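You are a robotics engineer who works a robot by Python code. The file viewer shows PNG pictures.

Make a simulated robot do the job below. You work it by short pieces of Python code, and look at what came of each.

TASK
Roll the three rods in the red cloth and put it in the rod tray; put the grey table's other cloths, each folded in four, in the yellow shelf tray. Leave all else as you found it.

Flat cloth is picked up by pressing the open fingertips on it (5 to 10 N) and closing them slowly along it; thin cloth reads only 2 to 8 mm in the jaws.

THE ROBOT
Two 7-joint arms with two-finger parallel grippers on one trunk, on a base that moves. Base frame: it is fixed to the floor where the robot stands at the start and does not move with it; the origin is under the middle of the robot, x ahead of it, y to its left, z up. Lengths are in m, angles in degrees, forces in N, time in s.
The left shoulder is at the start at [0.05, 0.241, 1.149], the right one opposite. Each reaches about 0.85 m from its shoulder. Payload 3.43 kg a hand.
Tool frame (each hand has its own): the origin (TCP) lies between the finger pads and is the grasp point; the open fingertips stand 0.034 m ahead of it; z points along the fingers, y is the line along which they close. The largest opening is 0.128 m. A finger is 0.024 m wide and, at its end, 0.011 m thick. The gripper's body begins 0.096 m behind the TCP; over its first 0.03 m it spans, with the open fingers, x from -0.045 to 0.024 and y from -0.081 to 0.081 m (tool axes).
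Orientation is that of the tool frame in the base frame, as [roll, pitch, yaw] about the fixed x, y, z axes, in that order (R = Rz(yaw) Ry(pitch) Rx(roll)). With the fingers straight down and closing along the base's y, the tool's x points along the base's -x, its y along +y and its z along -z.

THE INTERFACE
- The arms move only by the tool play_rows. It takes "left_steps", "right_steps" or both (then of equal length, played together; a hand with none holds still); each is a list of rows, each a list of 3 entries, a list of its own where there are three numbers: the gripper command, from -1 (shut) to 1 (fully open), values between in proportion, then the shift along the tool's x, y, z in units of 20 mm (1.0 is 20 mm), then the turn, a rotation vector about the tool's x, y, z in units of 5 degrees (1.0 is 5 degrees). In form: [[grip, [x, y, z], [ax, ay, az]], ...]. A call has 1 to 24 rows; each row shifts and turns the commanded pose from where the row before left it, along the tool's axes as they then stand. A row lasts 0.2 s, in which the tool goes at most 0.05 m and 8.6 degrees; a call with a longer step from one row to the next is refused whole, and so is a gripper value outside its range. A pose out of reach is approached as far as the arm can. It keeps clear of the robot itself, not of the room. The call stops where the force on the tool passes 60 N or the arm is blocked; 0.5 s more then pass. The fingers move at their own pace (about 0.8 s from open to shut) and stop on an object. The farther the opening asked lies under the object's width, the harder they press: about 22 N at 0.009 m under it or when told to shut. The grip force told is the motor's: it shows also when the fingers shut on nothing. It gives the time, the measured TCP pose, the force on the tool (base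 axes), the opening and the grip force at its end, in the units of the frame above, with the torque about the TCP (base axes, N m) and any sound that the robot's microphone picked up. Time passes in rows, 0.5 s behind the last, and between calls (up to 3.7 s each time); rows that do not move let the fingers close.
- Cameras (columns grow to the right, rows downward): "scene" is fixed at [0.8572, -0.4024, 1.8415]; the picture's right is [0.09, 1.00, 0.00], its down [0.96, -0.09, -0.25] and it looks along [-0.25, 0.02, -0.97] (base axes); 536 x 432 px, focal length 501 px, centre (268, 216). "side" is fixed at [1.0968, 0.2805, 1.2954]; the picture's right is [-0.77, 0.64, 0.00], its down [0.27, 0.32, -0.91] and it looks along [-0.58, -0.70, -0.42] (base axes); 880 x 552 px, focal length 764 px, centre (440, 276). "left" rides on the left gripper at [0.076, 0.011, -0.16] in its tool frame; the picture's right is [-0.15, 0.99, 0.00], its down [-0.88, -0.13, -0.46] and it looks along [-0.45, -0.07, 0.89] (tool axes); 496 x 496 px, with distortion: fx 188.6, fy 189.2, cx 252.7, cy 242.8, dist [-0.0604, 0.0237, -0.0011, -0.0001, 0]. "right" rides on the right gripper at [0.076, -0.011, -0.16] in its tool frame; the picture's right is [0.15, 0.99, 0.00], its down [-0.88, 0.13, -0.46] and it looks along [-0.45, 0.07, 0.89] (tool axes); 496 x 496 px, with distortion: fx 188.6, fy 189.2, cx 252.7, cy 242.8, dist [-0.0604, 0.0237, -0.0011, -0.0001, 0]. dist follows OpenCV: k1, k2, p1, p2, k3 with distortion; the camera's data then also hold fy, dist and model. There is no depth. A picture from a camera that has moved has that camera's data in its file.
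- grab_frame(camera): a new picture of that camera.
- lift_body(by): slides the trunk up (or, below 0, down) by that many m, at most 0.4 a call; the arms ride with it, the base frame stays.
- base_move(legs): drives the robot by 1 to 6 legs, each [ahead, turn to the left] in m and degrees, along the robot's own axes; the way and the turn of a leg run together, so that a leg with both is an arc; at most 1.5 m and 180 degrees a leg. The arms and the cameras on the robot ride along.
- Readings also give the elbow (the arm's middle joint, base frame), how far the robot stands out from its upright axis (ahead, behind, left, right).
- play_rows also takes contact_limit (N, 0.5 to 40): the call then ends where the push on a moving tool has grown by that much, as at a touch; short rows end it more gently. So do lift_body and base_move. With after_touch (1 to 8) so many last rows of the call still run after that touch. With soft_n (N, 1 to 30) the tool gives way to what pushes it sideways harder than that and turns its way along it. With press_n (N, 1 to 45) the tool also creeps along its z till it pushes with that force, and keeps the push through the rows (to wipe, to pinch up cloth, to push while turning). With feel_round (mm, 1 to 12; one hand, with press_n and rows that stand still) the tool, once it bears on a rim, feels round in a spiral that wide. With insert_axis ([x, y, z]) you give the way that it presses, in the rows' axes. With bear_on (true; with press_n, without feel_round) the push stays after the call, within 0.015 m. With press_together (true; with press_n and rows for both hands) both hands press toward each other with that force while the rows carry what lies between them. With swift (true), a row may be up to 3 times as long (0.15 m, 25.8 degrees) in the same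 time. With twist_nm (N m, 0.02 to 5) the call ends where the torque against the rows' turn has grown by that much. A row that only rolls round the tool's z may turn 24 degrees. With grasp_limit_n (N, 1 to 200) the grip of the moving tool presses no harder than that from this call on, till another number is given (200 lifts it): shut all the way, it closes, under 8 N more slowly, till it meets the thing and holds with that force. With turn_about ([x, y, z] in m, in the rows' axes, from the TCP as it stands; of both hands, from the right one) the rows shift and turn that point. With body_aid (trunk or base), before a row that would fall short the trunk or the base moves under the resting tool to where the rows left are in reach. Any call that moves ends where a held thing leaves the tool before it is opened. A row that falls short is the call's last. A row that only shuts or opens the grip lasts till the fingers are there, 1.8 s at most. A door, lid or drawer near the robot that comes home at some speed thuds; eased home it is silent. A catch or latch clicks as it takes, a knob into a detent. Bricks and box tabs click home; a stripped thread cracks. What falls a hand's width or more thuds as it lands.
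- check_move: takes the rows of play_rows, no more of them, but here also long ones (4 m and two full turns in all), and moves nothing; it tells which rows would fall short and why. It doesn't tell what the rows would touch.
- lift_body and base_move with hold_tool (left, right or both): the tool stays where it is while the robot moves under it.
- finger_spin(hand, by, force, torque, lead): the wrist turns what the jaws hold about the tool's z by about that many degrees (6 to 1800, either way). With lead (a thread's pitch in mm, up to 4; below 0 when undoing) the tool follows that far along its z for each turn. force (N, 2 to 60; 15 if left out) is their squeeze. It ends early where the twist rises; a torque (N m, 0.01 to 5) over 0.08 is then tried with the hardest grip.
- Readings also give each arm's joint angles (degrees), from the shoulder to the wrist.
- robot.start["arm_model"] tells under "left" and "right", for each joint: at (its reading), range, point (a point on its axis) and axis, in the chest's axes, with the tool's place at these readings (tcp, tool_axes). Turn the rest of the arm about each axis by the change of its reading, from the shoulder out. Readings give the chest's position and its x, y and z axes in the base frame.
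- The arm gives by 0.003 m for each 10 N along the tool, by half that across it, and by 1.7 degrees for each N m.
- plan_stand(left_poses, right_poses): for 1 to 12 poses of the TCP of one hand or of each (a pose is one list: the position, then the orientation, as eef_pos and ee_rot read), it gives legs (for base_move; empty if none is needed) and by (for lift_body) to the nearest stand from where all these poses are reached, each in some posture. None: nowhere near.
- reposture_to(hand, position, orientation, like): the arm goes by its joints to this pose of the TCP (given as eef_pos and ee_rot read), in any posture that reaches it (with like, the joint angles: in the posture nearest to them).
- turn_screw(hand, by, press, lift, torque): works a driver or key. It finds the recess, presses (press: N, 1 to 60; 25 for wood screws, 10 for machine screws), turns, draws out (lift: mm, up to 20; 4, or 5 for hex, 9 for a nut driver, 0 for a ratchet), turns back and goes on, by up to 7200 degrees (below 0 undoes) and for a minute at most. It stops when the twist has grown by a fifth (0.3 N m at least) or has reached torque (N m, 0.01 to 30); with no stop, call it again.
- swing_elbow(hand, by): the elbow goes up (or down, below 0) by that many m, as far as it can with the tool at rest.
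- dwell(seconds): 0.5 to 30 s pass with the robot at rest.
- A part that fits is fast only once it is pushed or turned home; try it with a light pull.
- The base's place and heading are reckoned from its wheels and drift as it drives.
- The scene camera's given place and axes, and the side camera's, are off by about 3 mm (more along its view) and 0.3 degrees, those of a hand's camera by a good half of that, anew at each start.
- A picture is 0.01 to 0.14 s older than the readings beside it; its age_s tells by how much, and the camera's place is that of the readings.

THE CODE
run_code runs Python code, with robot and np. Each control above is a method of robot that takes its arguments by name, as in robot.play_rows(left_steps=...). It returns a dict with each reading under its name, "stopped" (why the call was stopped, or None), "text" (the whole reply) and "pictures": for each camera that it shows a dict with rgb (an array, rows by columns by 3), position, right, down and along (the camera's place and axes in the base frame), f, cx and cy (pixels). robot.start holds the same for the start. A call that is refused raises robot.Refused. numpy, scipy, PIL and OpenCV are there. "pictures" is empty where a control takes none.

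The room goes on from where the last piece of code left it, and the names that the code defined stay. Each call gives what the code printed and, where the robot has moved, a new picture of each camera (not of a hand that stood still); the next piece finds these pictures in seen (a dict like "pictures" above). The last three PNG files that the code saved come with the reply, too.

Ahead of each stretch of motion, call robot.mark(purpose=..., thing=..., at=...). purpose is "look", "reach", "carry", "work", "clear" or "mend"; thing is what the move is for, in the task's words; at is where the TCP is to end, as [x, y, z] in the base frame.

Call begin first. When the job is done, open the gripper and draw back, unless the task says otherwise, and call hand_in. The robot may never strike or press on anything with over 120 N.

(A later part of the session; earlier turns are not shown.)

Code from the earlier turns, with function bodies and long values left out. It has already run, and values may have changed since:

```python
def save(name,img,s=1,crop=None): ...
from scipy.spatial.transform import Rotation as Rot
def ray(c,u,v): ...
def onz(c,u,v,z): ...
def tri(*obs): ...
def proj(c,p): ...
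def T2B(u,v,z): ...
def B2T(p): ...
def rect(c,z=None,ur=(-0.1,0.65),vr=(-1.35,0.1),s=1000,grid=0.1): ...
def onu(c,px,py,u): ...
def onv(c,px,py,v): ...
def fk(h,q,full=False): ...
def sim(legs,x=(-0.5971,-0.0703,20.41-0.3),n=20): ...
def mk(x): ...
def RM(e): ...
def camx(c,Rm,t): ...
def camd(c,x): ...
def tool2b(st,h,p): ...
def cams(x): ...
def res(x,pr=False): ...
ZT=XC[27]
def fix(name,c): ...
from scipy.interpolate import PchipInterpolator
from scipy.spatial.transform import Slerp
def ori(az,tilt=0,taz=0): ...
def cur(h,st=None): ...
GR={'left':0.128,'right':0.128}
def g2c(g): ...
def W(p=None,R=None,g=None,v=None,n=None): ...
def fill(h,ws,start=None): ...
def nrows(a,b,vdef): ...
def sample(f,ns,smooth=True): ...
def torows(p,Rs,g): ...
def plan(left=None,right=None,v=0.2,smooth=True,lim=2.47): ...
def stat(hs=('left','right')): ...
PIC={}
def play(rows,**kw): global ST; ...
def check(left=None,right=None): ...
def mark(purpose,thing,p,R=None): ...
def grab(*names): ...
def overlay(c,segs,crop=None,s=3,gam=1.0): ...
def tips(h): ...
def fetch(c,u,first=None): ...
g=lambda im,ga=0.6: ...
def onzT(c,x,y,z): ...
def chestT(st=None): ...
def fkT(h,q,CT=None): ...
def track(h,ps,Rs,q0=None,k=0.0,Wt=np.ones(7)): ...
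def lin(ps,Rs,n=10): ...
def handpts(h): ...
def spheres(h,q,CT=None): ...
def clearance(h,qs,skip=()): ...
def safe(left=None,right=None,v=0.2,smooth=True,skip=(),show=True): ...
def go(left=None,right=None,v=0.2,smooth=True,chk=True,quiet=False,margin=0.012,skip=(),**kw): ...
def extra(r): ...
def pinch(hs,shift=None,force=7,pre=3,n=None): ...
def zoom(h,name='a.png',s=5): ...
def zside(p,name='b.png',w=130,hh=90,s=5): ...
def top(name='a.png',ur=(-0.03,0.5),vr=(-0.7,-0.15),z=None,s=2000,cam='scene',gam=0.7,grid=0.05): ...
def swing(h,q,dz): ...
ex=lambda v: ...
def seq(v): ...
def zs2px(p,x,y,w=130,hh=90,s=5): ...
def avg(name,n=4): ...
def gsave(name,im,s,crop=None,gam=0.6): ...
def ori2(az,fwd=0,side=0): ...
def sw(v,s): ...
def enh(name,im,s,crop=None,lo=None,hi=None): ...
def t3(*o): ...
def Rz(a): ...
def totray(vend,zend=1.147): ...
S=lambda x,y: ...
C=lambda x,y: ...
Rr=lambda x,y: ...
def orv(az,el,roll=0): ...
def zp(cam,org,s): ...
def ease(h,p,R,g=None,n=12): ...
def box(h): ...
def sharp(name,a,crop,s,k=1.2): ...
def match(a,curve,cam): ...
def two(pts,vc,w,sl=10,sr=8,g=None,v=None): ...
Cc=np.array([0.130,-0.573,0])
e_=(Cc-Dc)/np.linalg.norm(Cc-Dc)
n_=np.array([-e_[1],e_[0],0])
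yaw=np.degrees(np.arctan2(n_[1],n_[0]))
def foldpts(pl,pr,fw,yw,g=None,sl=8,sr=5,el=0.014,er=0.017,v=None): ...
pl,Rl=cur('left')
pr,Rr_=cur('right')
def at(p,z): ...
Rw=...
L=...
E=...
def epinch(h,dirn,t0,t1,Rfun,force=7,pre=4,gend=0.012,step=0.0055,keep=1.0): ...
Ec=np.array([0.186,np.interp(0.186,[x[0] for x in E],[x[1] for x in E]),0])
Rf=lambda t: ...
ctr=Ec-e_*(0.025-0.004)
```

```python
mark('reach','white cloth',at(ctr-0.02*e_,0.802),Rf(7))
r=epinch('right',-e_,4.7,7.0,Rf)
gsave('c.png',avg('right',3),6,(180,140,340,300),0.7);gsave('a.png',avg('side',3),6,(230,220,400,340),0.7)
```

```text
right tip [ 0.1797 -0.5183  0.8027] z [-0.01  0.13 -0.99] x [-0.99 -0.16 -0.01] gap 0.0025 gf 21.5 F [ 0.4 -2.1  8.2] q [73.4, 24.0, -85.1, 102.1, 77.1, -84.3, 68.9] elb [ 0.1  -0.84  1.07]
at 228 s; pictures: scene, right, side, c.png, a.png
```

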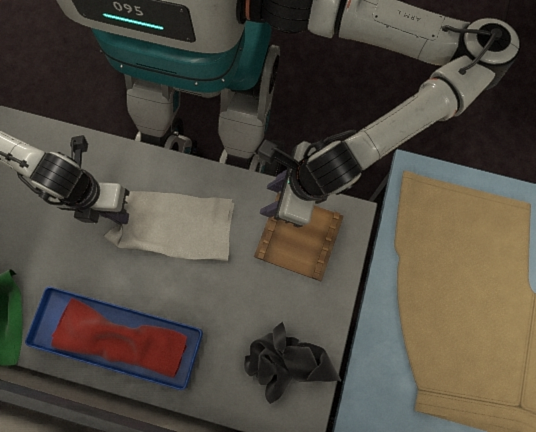

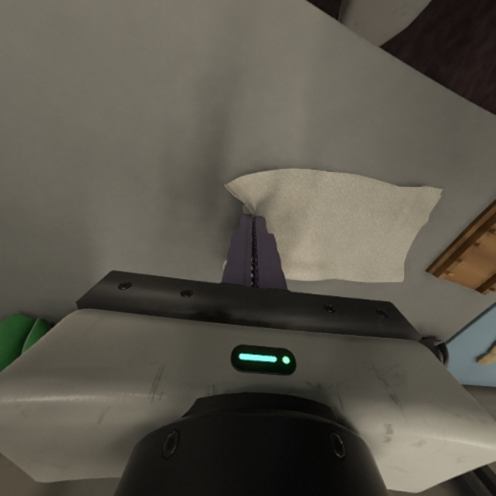

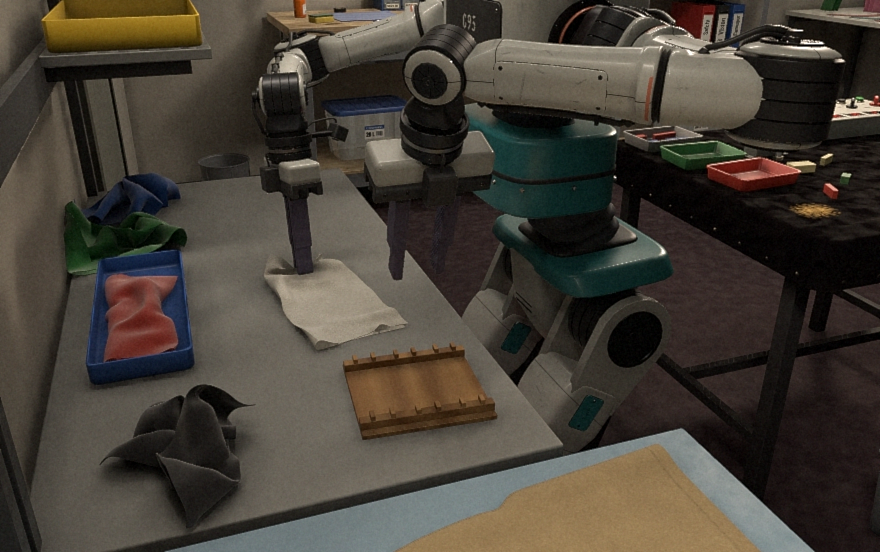

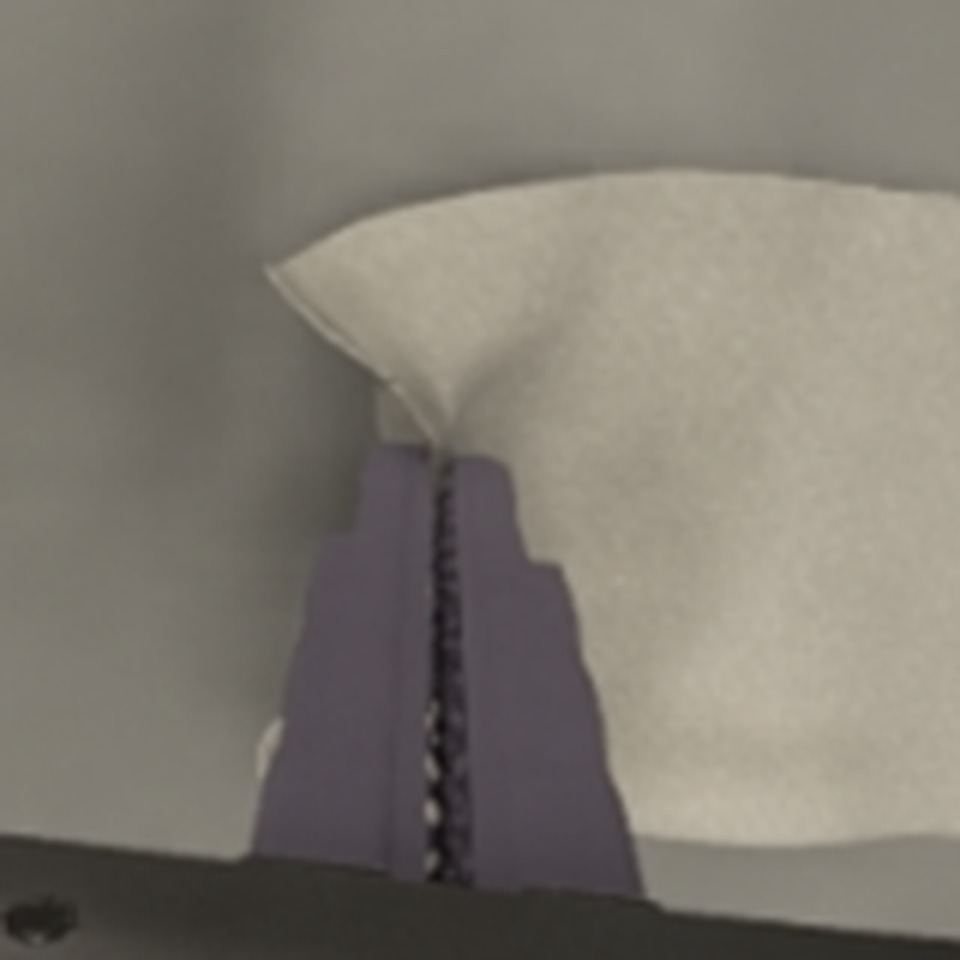

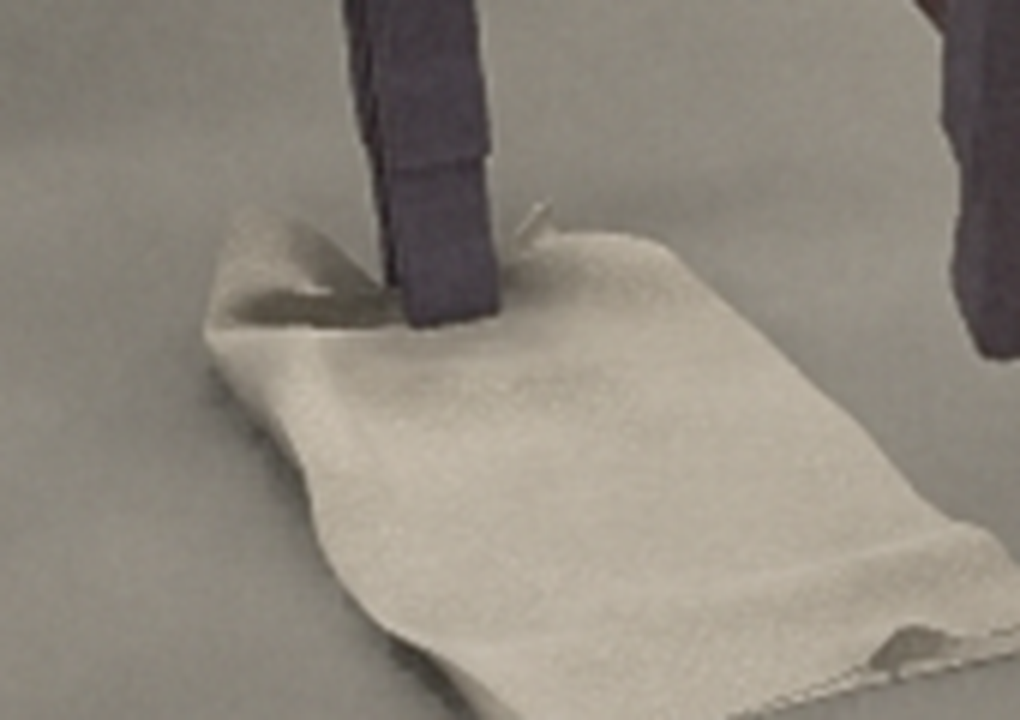

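```python
p0,Rm=cur('right');p0=p0.copy()
mark('work','white cloth',p0-0.016*e_+[0,0,0.045],Rf(0))
go(None,[W(p0-0.002*e_+[0,0,0.015],Rf(5),v=0.06),W(p0-0.016*e_+[0,0,0.045],Rf(0),v=0.08)],skip=('table',))
gsave('c.png',avg('right',3),6,(180,130,380,300),0.7);gsave('a.png',avg('side',3),6,(230,210,400,340),0.7);gsave('b.png',avg('scene',3),7,(80,170,220,280),0.7)
```

```text
right tip [ 0.1765 -0.503   0.8449] z [-0.01  0.   -1.  ] x [-0.99 -0.17  0.01] gap 0.0025 gf 21.9 F [-0.3 -0.   0.2] q [79.5, 15.5, -84.5, 98.6, 80.6, -94.1, 73.6] elb [ 0.12 -0.8   1.1 ]
at 229 s; pictures: scene, right, side, c.png, a.png, b.png
```

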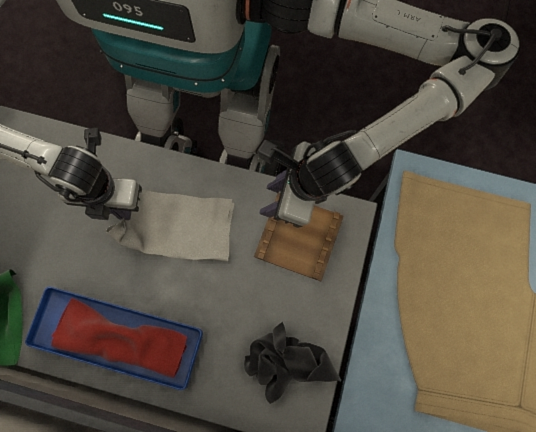

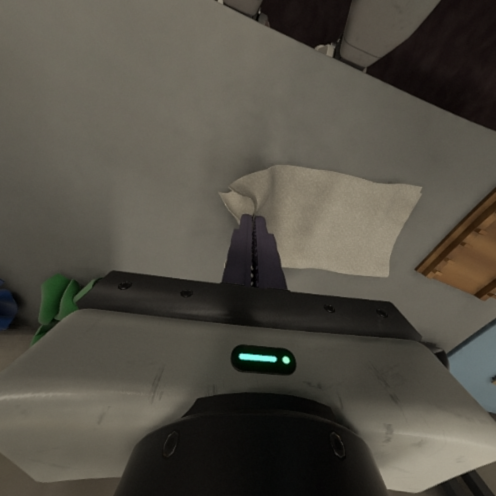

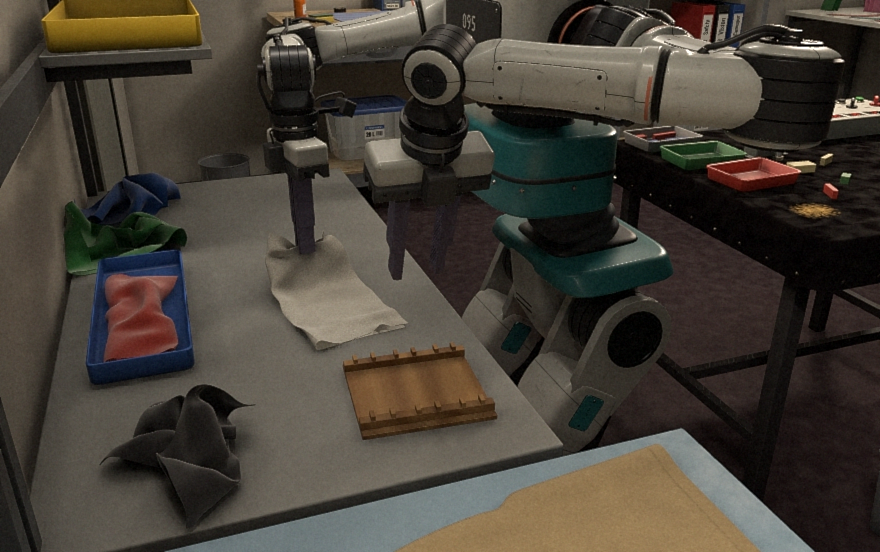

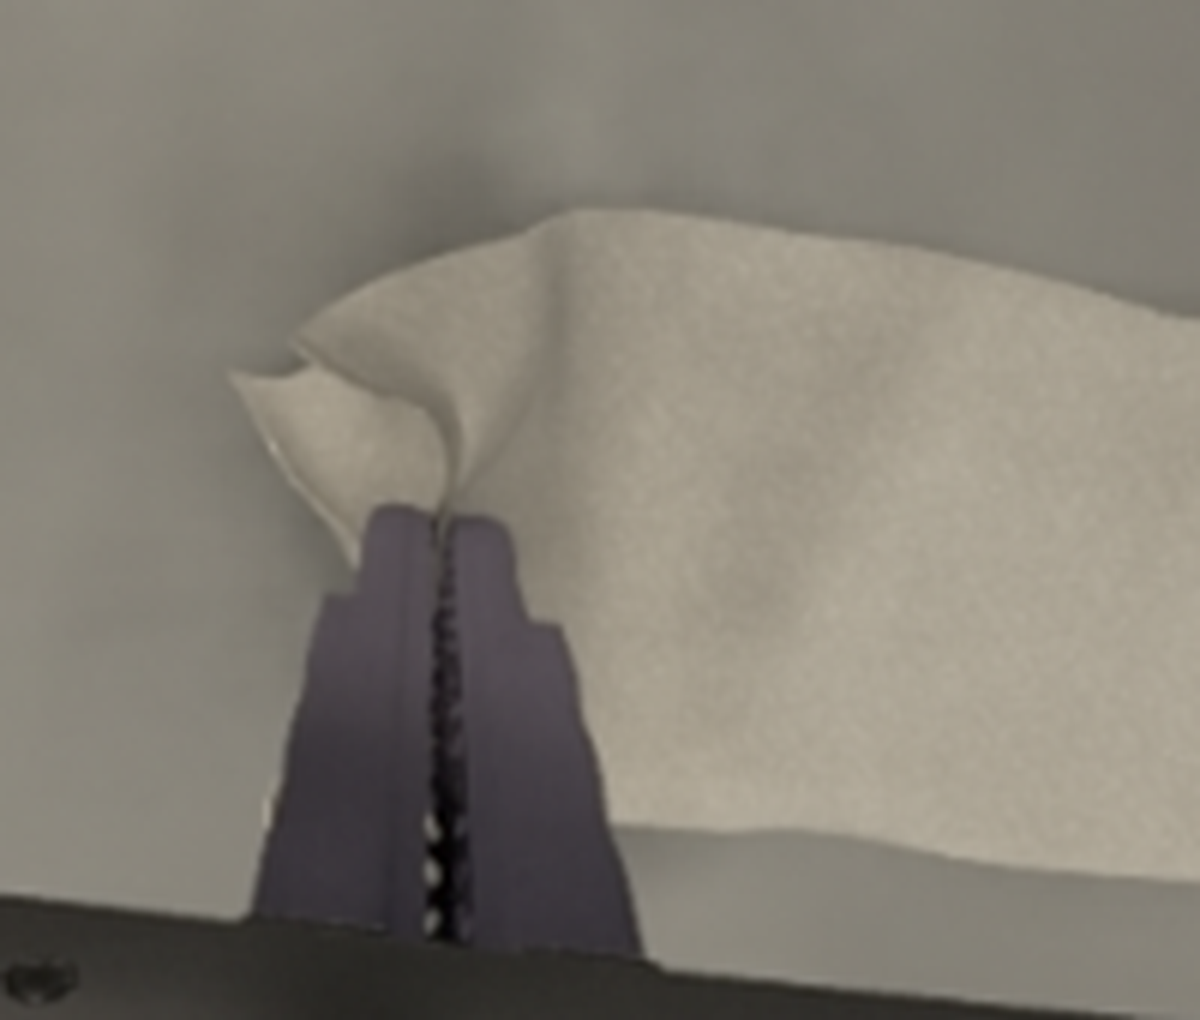

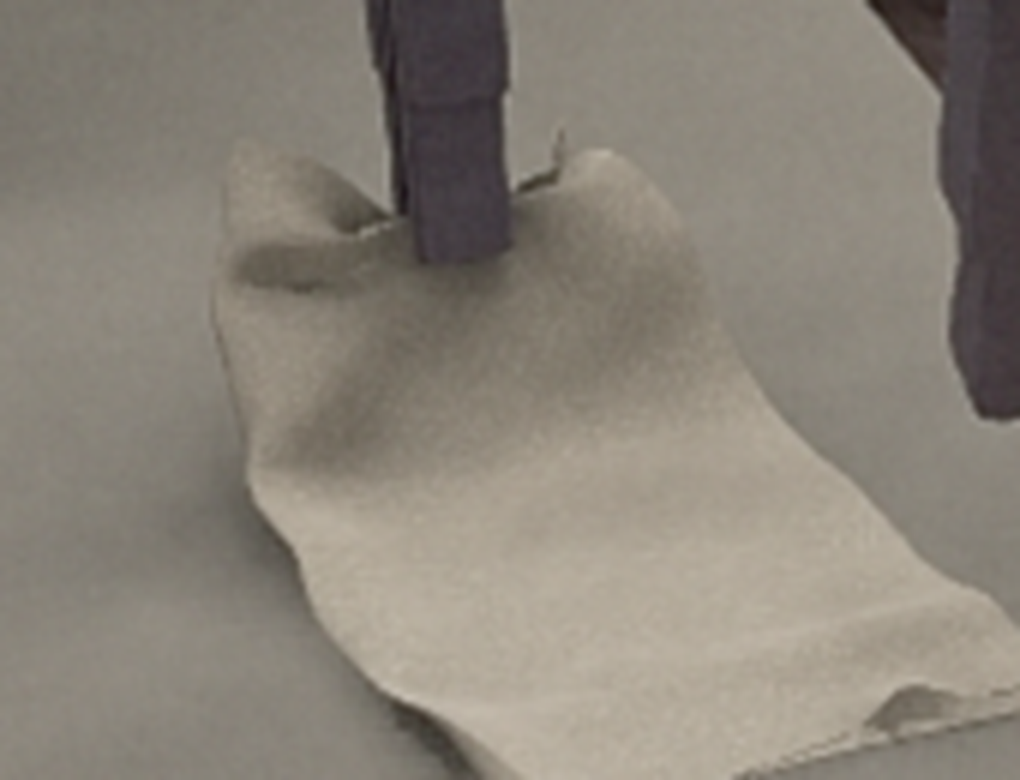

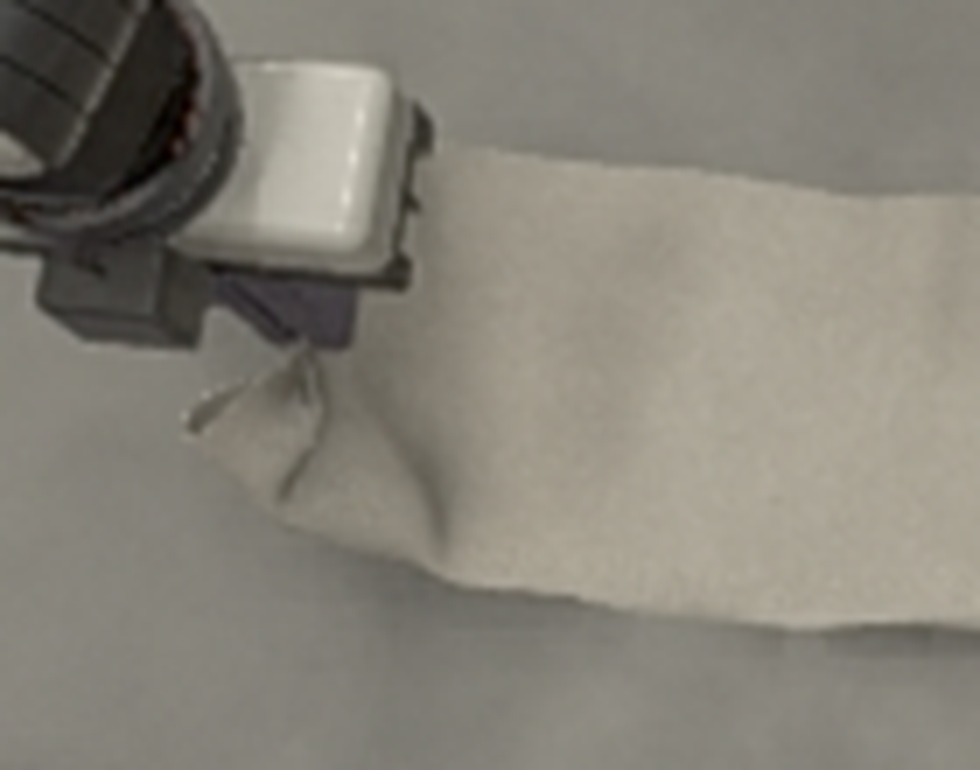

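```python
Sd=zp('side',(230,210),6);Rg=zp('right',(180,130),6);Sc=zp('scene',(80,170),7)
print('lower corner',t3(Sd(560,130),Rg(232,375)))
print('upper corner',t3(Sd(515,190),Rg(295,345)),t3(Sd(600,152),Rg(295,345)))
print('spine corner',t3(Sd(235,145),Sc(188,430)))
sharp('c.png',avg('right',8),(210,155,290,240),12,0.8);sharp('a.png',avg('side',8),(255,220,360,290),11,0.8);gsave('b.png',avg('left',3),4,(90,0,300,220),0.7)
```

```text
lower corner (array([ 0.1458, -0.5437,  0.8546]), np.float64(0.005))
upper corner (array([ 0.1506, -0.5387,  0.8383]), np.float64(0.0041)) (array([ 0.1381, -0.5354,  0.8504]), np.float64(0.0059))
spine corner (array([ 0.2259, -0.5159,  0.8705]), np.float64(0.0016))
at 229 s; pictures: c.png, a.png, b.png
```

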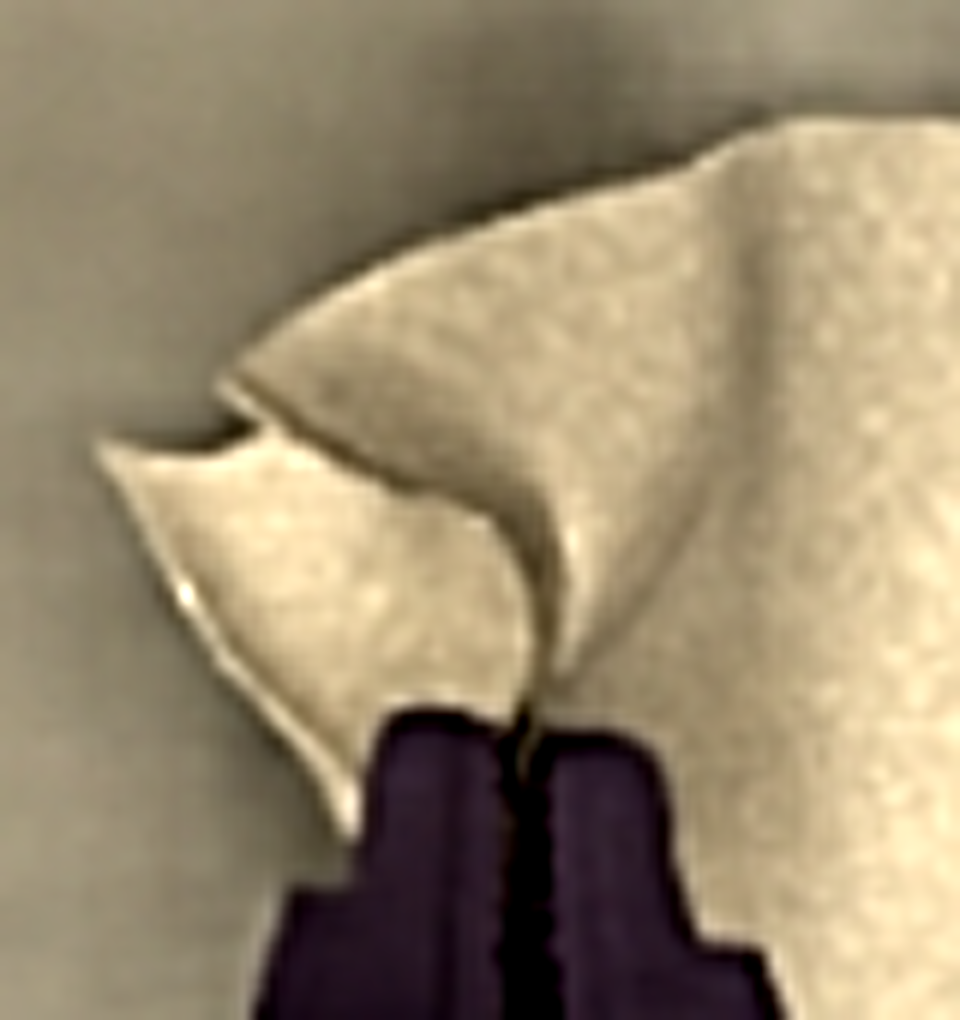

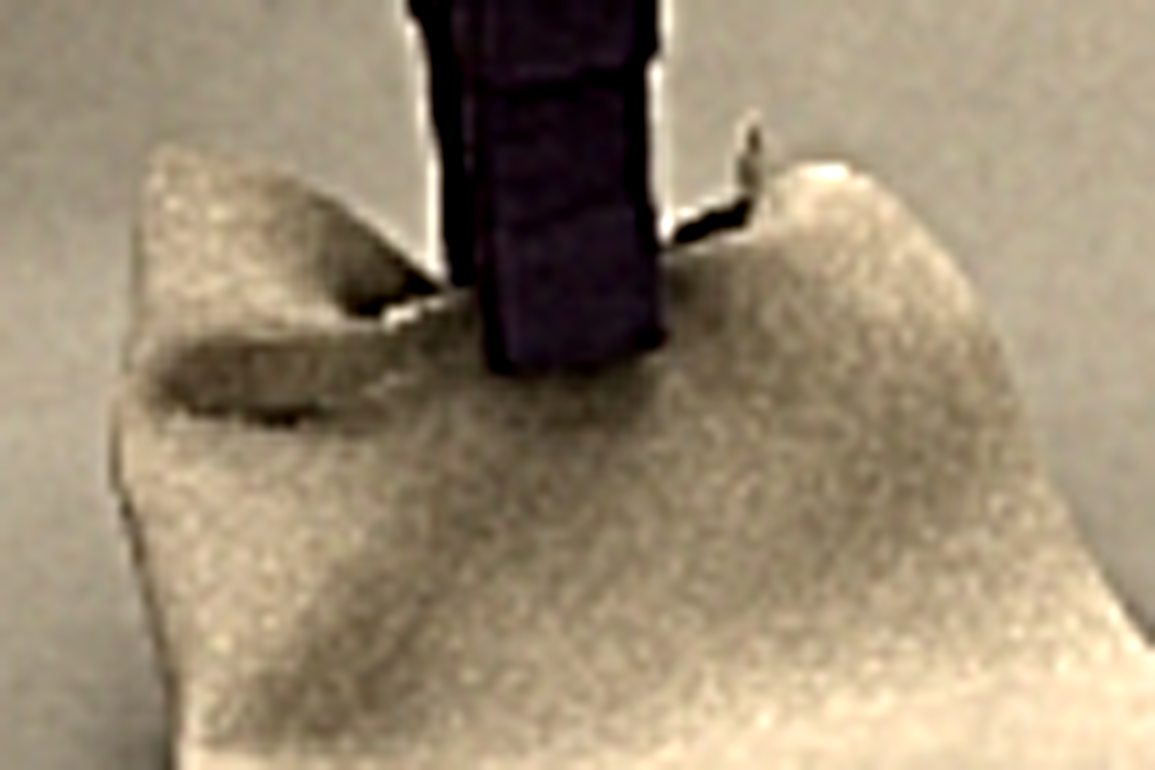

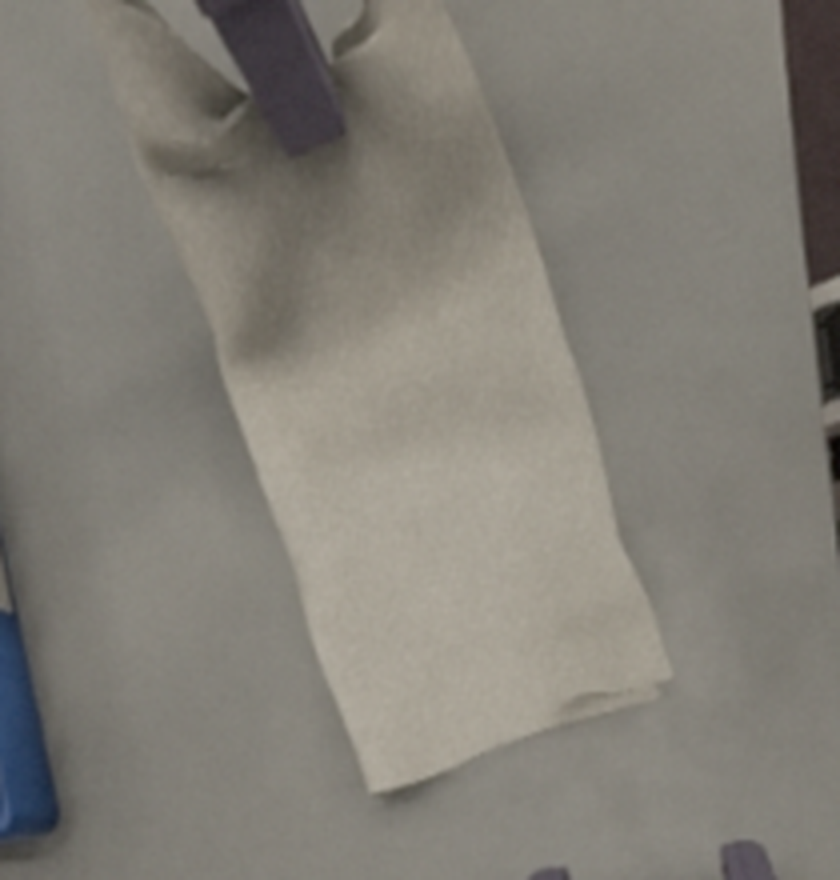

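```python
Rf2=lambda t,f=0:Rz(yaw)@ori2(180,f,t)
arc=[(0.045,0.071,-6,2),(0.088,0.083,-13,5),(0.135,0.069,-19,8),(0.168,0.042,-23,10),(0.176,0.022,-24,10)]
Rw=[W(p0-a*e_+[0,0,z],Rf2(t,f)) for a,z,t,f in arc]
sw=[W(p0-0.181*e_+[0,0,0.024],Rf2(-12,8),0.045),W(p0-0.26*e_+[0,0,0.02],Rf2(5,8))]
L=[W((0.08,-0.19,0.93)),W((0.07,-0.15,0.94),ori2(-90,0,-15)),W((0.07,-0.12,0.95)),W((0.07,-0.11,0.95)),W()]
safe(L,Rw,skip=('table',));check(L,Rw);check(L+[W(),W()],Rw+sw)
rows,SM=plan(L+[W(),W()],Rw+sw);ql=track('left',*SM['left'][:2],k=0.006);qr=track('right',*SM['right'][:2],k=0.006)
def handgap(ql,qr):
    CT=chestT();o=[]
    for a,b in zip(ql,qr):
        A=spheres('left',a,CT);Bq=spheres('right',b,CT);o.append((np.linalg.norm(A[:,None,:3]-Bq[None,:,:3],axis=2)-A[:,None,3]-Bq[None,:,3]).min())
    return np.round(o,3)
print(handgap(ql,qr))
```

```text
left 6 rows; end q [ 123.   98. -108.  120.  -72.   99.  -64.] elbow [-0.21  0.05  1.13] {}
right 6 rows; end q [  79.  -23.  -97.   54.   70. -106.   81.] elbow [ 0.09 -0.6   1.1 ] {}
right hand would fall short: row 3, 4, 5 (row 3: the arm would meet the robot's body; short by 0.013 m and 2.0 degrees; no clear posture reaches the last pose from here; it does with the tool turned by [29.0, -6.0, 5.0] degrees about the base axes; with body_aid the robot looks for a place from which the rows are in reach)
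right hand would fall short: row 3, 4, 5, 6, 7 (row 3: the arm would meet the robot's body; short by 0.013 m and 2.0 degrees; no clear posture reaches the last pose from here; it does with the tool turned by [15.0, -3.0, 2.0] degrees about the base axes; with body_aid the robot looks for a place from which the rows are in reach)
[0.207 0.187 0.135 0.115 0.093 0.131 0.154 0.129 0.108 0.111 0.11  0.108]
at 229 s; pictures: scene, side
```

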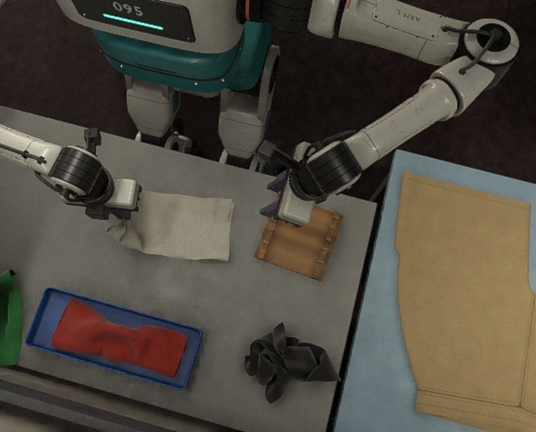

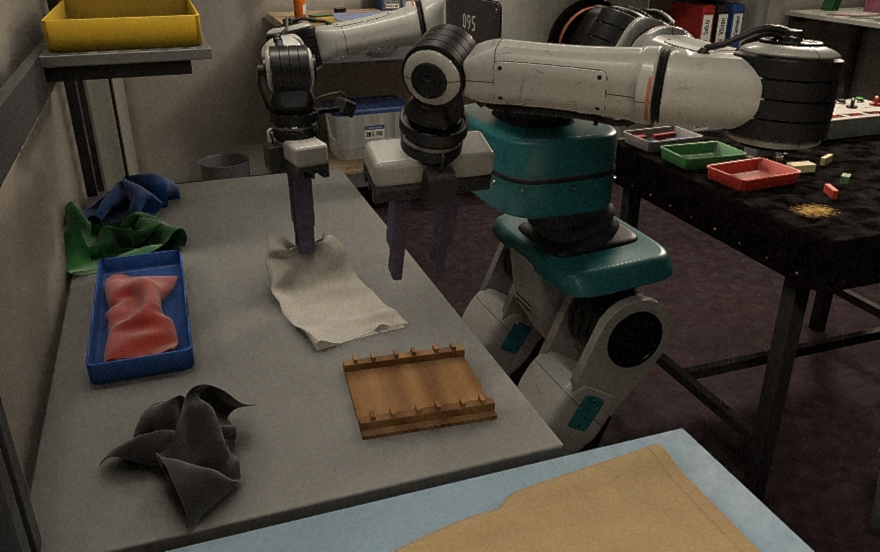

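```python
def trayU(vc,az,zf=1.132):
    if az==90:
        return [W((0.17,-0.58,1.0),ori2(175,0,0)),W((0.16,-0.68,1.17),ori2(150,10,0)),W((0.17,vc+0.05,1.33),ori2(110,30,0)),W((0.23,vc,1.40),ori2(90,45,0)),W((0.32,vc,1.385),ori2(90,48,0)),W((0.37,vc,zf+0.19),ori2(90,44,0)),W((0.445,vc,zf+0.10),ori2(90,36,0)),W((0.40,vc,zf+0.06),ori2(90,24,0)),W((0.36,vc,zf+0.015),ori2(90,10,0))]
    return [W((0.17,-0.58,1.0),ori2(185,0,0)),W((0.16,-0.68,1.17),ori2(210,10,0)),W((0.17,vc+0.05,1.33),ori2(250,30,0)),W((0.25,vc,1.42),ori2(270,50,0)),W((0.45,vc,1.385),ori2(270,62,0)),W((0.40,vc,zf+0.19),ori2(270,44,0)),W((0.325,vc,zf+0.10),ori2(270,25,0)),W((0.37,vc,zf+0.06),ori2(270,20,0)),W((0.41,vc,zf+0.015),ori2(270,16,0))]
for az in (90,-90):
    for vc in (-0.865,-0.725):
        ws=trayU(vc,az);print(az,vc);safe(None,ws,skip=('table',));check(None,ws)
        rows,SM=plan(None,ws);q=track('right',*SM['right'][:2],k=0.006);print(q[::4].round(0))
```

```text
90 -0.865
right 32 rows; end q [ 120.   38.  -95.   49.   97. -106.  103.] elbow [ 0.05 -0.91  1.28] {}
every row is in reach
[[  79.   15.  -84.   99.   81.  -94.   74.]
 [  89.   24.  -73.  106.   94. -106.   84.]
 [ 105.   35.  -65.  107.  108. -115.   99.]
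 [ 132.   47.  -76.   99.  115. -115.  104.]
 [ 153.   52.  -90.   87.  110. -115.  110.]
 [ 154.   52.  -91.   75.   98. -107.  115.]
 [ 141.   47.  -92.   67.   92.  -94.  110.]
 [ 125.   39.  -94.   51.   92.  -86.  103.]
 [ 120.   38.  -95.   49.   97. -106.  103.]]
90 -0.725
right 32 rows; end q [ 116.   27.  -86.   56.   96. -108.  122.] elbow [ 0.08 -0.86  1.28] {}
every row is in reach
[[  79.   15.  -84.   99.   81.  -94.   74.]
 [  89.   24.  -73.  106.   94. -106.   84.]
 [ 105.   38.  -65.  108.  108. -115.   97.]
 [ 130.   40.  -74.   98.  115. -115.  111.]
 [ 145.   35.  -79.   87.  111. -115.  130.]
 [ 148.   38.  -80.   81.   97. -109.  135.]
 [ 136.   34.  -83.   73.   88.  -97.  129.]
 [ 121.   28.  -87.   58.   85.  -89.  121.]
 [ 116.   27.  -86.   56.   96. -108.  122.]]
-90 -0.865
right 36 rows; end q [ 117.   33.  -91.   40.   92. -100.  -82.] elbow [ 0.07 -0.89  1.27] {}
every row is in reach
[[  79.   15.  -84.   99.   81.  -94.   74.]
 [  89.   24.  -73.  106.   94. -106.   76.]
 [ 106.   34.  -66.  107.  108. -115.   59.]
 [ 133.   46.  -78.   99.  115. -115.   18.]
 [ 153.   52.  -90.   87.  110. -115.  -30.]
 [ 152.   51.  -87.   74.   94. -104.  -66.]
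 [ 137.   43.  -88.   60.   85.  -81.  -73.]
 [ 132.   42.  -88.   57.   86.  -85.  -74.]
 [ 129.   49.  -88.   70.   94. -105.  -68.]
 [ 117.   33.  -91.   40.   92. -100.  -82.]]
-90 -0.725
right 36 rows; end q [ 114.   23.  -83.   48.   88. -102.  -64.] elbow [ 0.09 -0.84  1.27] {}
every row is in reach
[[  79.   15.  -84.   99.   81.  -94.   74.]
 [  89.   24.  -73.  106.   94. -106.   76.]
 [ 106.   37.  -66.  107.  108. -115.   57.]
 [ 132.   38.  -76.   98.  115. -115.   25.]
 [ 145.   35.  -79.   87.  111. -115.  -10.]
 [ 146.   37.  -78.   79.   91. -107.  -47.]
 [ 133.   31.  -81.   66.   78.  -86.  -55.]
 [ 129.   30.  -81.   63.   79.  -89.  -57.]
 [ 124.   35.  -79.   75.   93. -107.  -49.]
 [ 114.   23.  -83.   48.   88. -102.  -64.]]
at 229 s; pictures: scene, side
```

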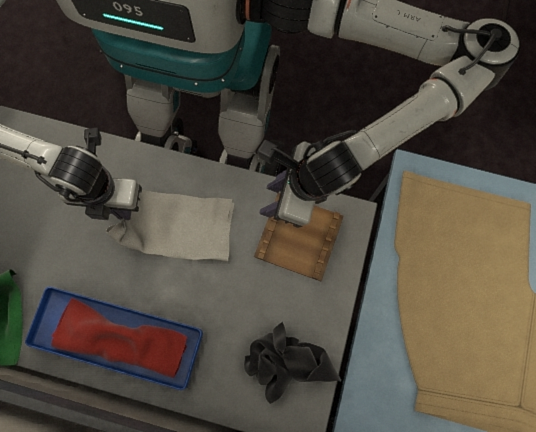

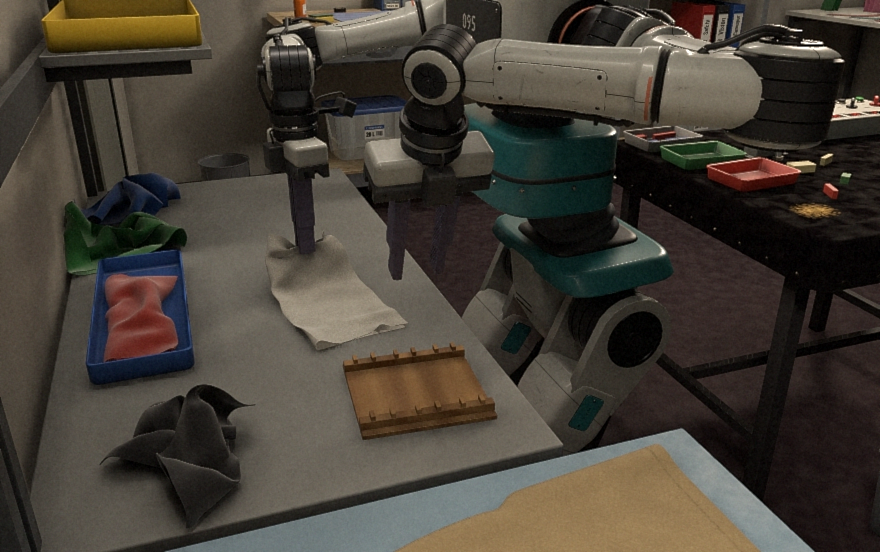

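```python
Rw=[W((0.174,-0.515,0.90),ori2(186,0,0)),W((0.168,-0.55,0.99),ori2(178,2,0)),W((0.165,-0.575,1.04),ori2(170,5,0),v=0.09),W((0.163,-0.59,1.09),ori2(162,8,0),v=0.09)]
mark('carry','white cloth',(0.36,-0.865,1.147),ori2(90,10,0))
go(None,Rw,v=0.14)
robot.dwell(seconds=1.0);grab('left','right','side','scene')
gsave('a.png',PIC['side']['rgb'],4.5,(220,50,400,290),0.7);gsave('b.png',PIC['scene']['rgb'],7,(10,120,160,240),0.7);gsave('c.png',PIC['right']['rgb'],6,(180,110,330,260),0.7)
```

```text
right tip [ 0.1624 -0.589   1.0903] z [ 0.14 -0.   -0.99] x [-0.94  0.31 -0.13] gap 0.0025 gf 21.8 F [0.5 0.3 1.8] q [116.3, 30.0, -80.7, 106.6, 111.0, -102.8, 98.9] elb [ 0.07 -0.87  1.28]
at 234 s; pictures: scene, right, side, a.png, b.png, c.png
```

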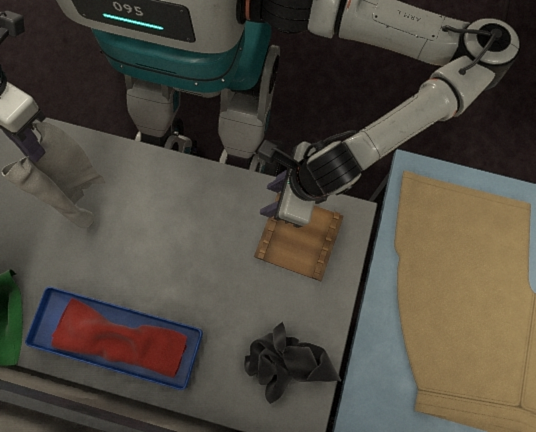

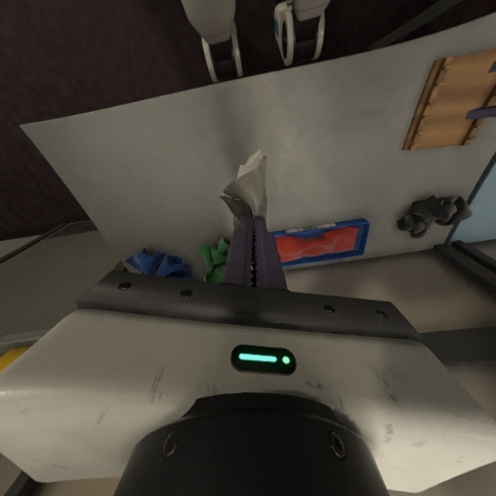

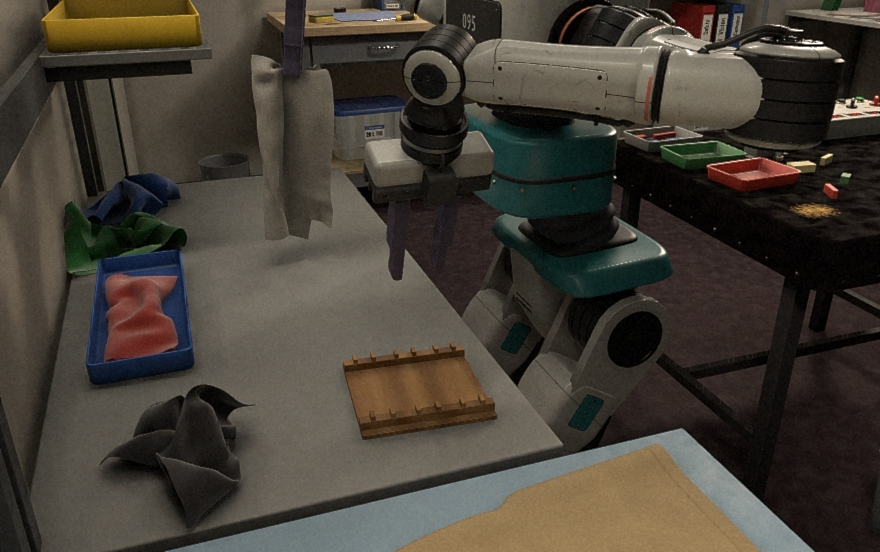

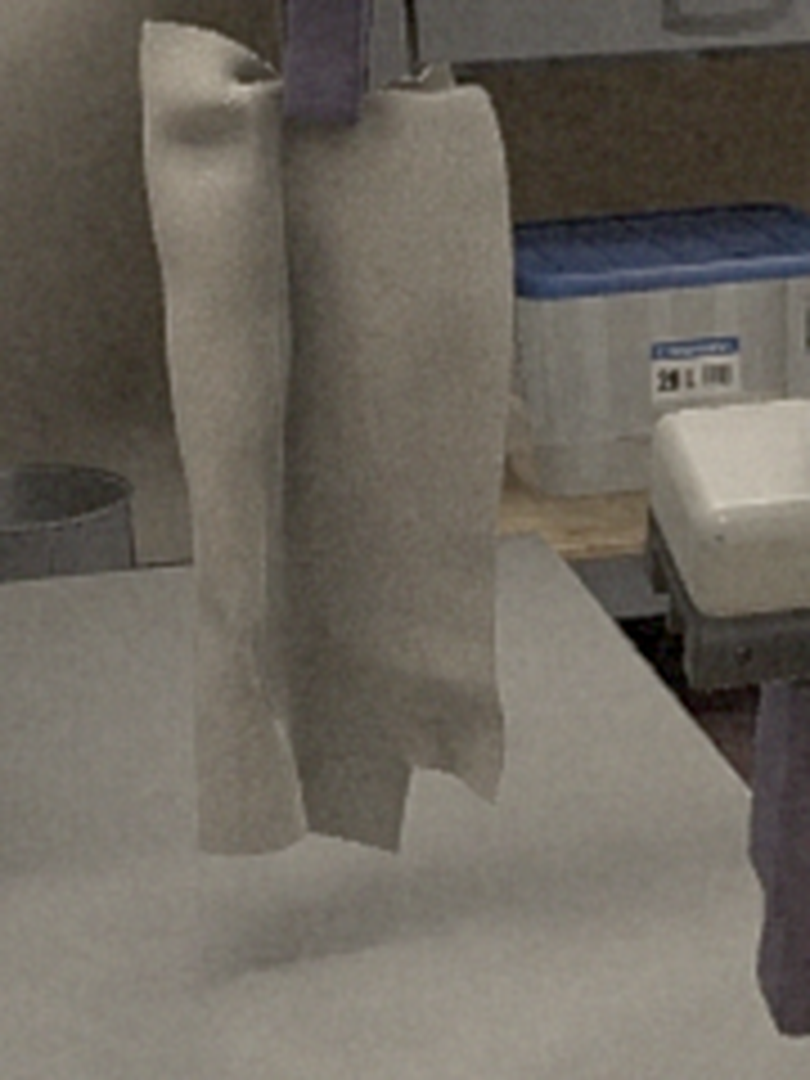

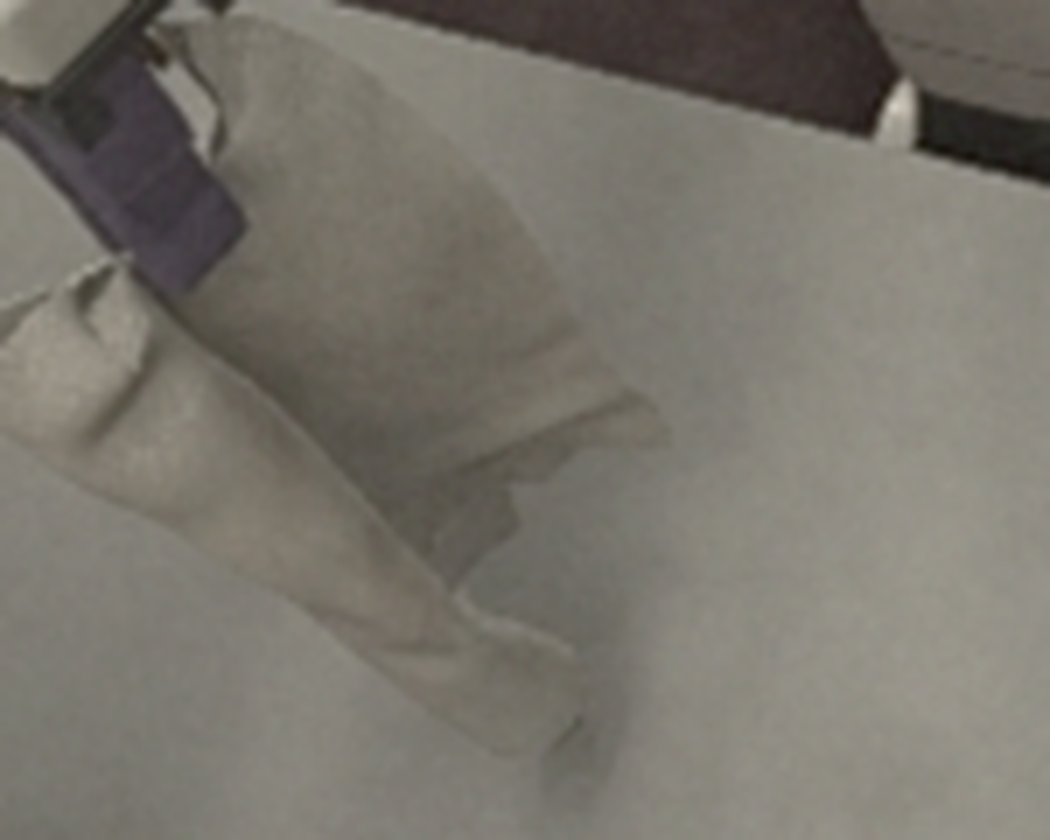

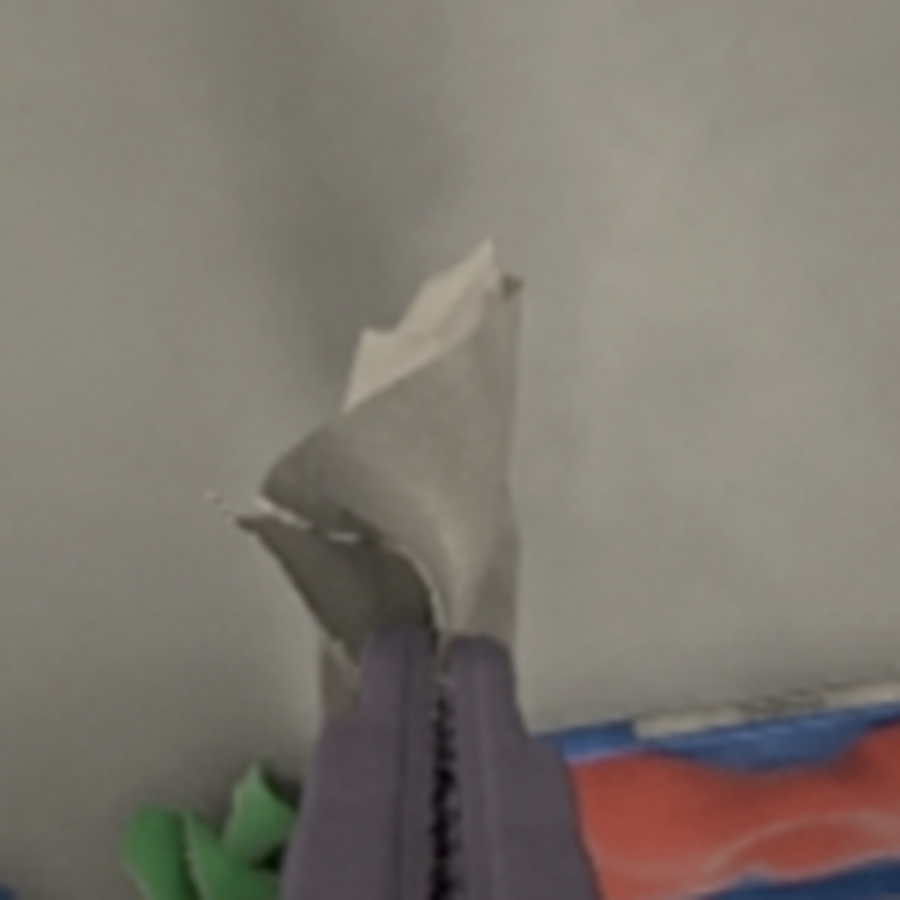

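```python
def easepath(h,ws,n):
    "one eased pass through waypoints, as n one-row waypoints"
    f=fill(h,ws);P=np.array([w['p'] for w in f]);Rs=Rot.from_matrix([w['R'] for w in f])
    d=np.maximum(np.linalg.norm(np.diff(P,axis=0),axis=1),0.002*np.degrees((Rs[:-1].inv()*Rs[1:]).magnitude()))+1e-4;k=np.r_[0,np.cumsum(d)]/d.sum()
    s=np.arange(1,n+1)/n;s=np.clip(s-np.sin(2*np.pi*s)/(2*np.pi)*0.75,0,1);k[-1]=1.0
    p=PchipInterpolator(k,P)(s) if len(f)>2 else P[0]+(P[1]-P[0])*s[:,None];R=Slerp(k,Rs)(s).as_matrix();g=np.interp(s,k,[w['g'] for w in f])
    return [W(p[i],R[i],g[i],n=1) for i in range(n)]
Rw=easepath('right',[W((0.16,-0.69,1.22),ori2(135,18,0)),W((0.175,-0.80,1.36),ori2(104,36,0)),W((0.235,-0.855,1.425),ori2(90,48,0))],22)
safe(None,Rw,smooth=False)
go(None,Rw,smooth=False)
robot.dwell(seconds=1.0);grab('right','side')
gsave('a.png',PIC['right']['rgb'],2.5,(0,0,496,340),0.7)
```

```text
right 22 rows; end q [ 151.   49.  -83.   73.   93. -109.  115.] elbow [-0.07 -0.96  1.34] {}
right tip [ 0.2322 -0.8543  1.425 ] z [ 0.75 -0.01 -0.66] x [ 0.01  1.   -0.01] gap 0.0025 gf 21.8 F [-0.6  0.7 -1.7] q [156.3, 49.4, -91.3, 73.8, 97.0, -105.5, 115.6] elb [-0.09 -0.96  1.35]
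at 241 s; pictures: scene, right, side, a.png
```

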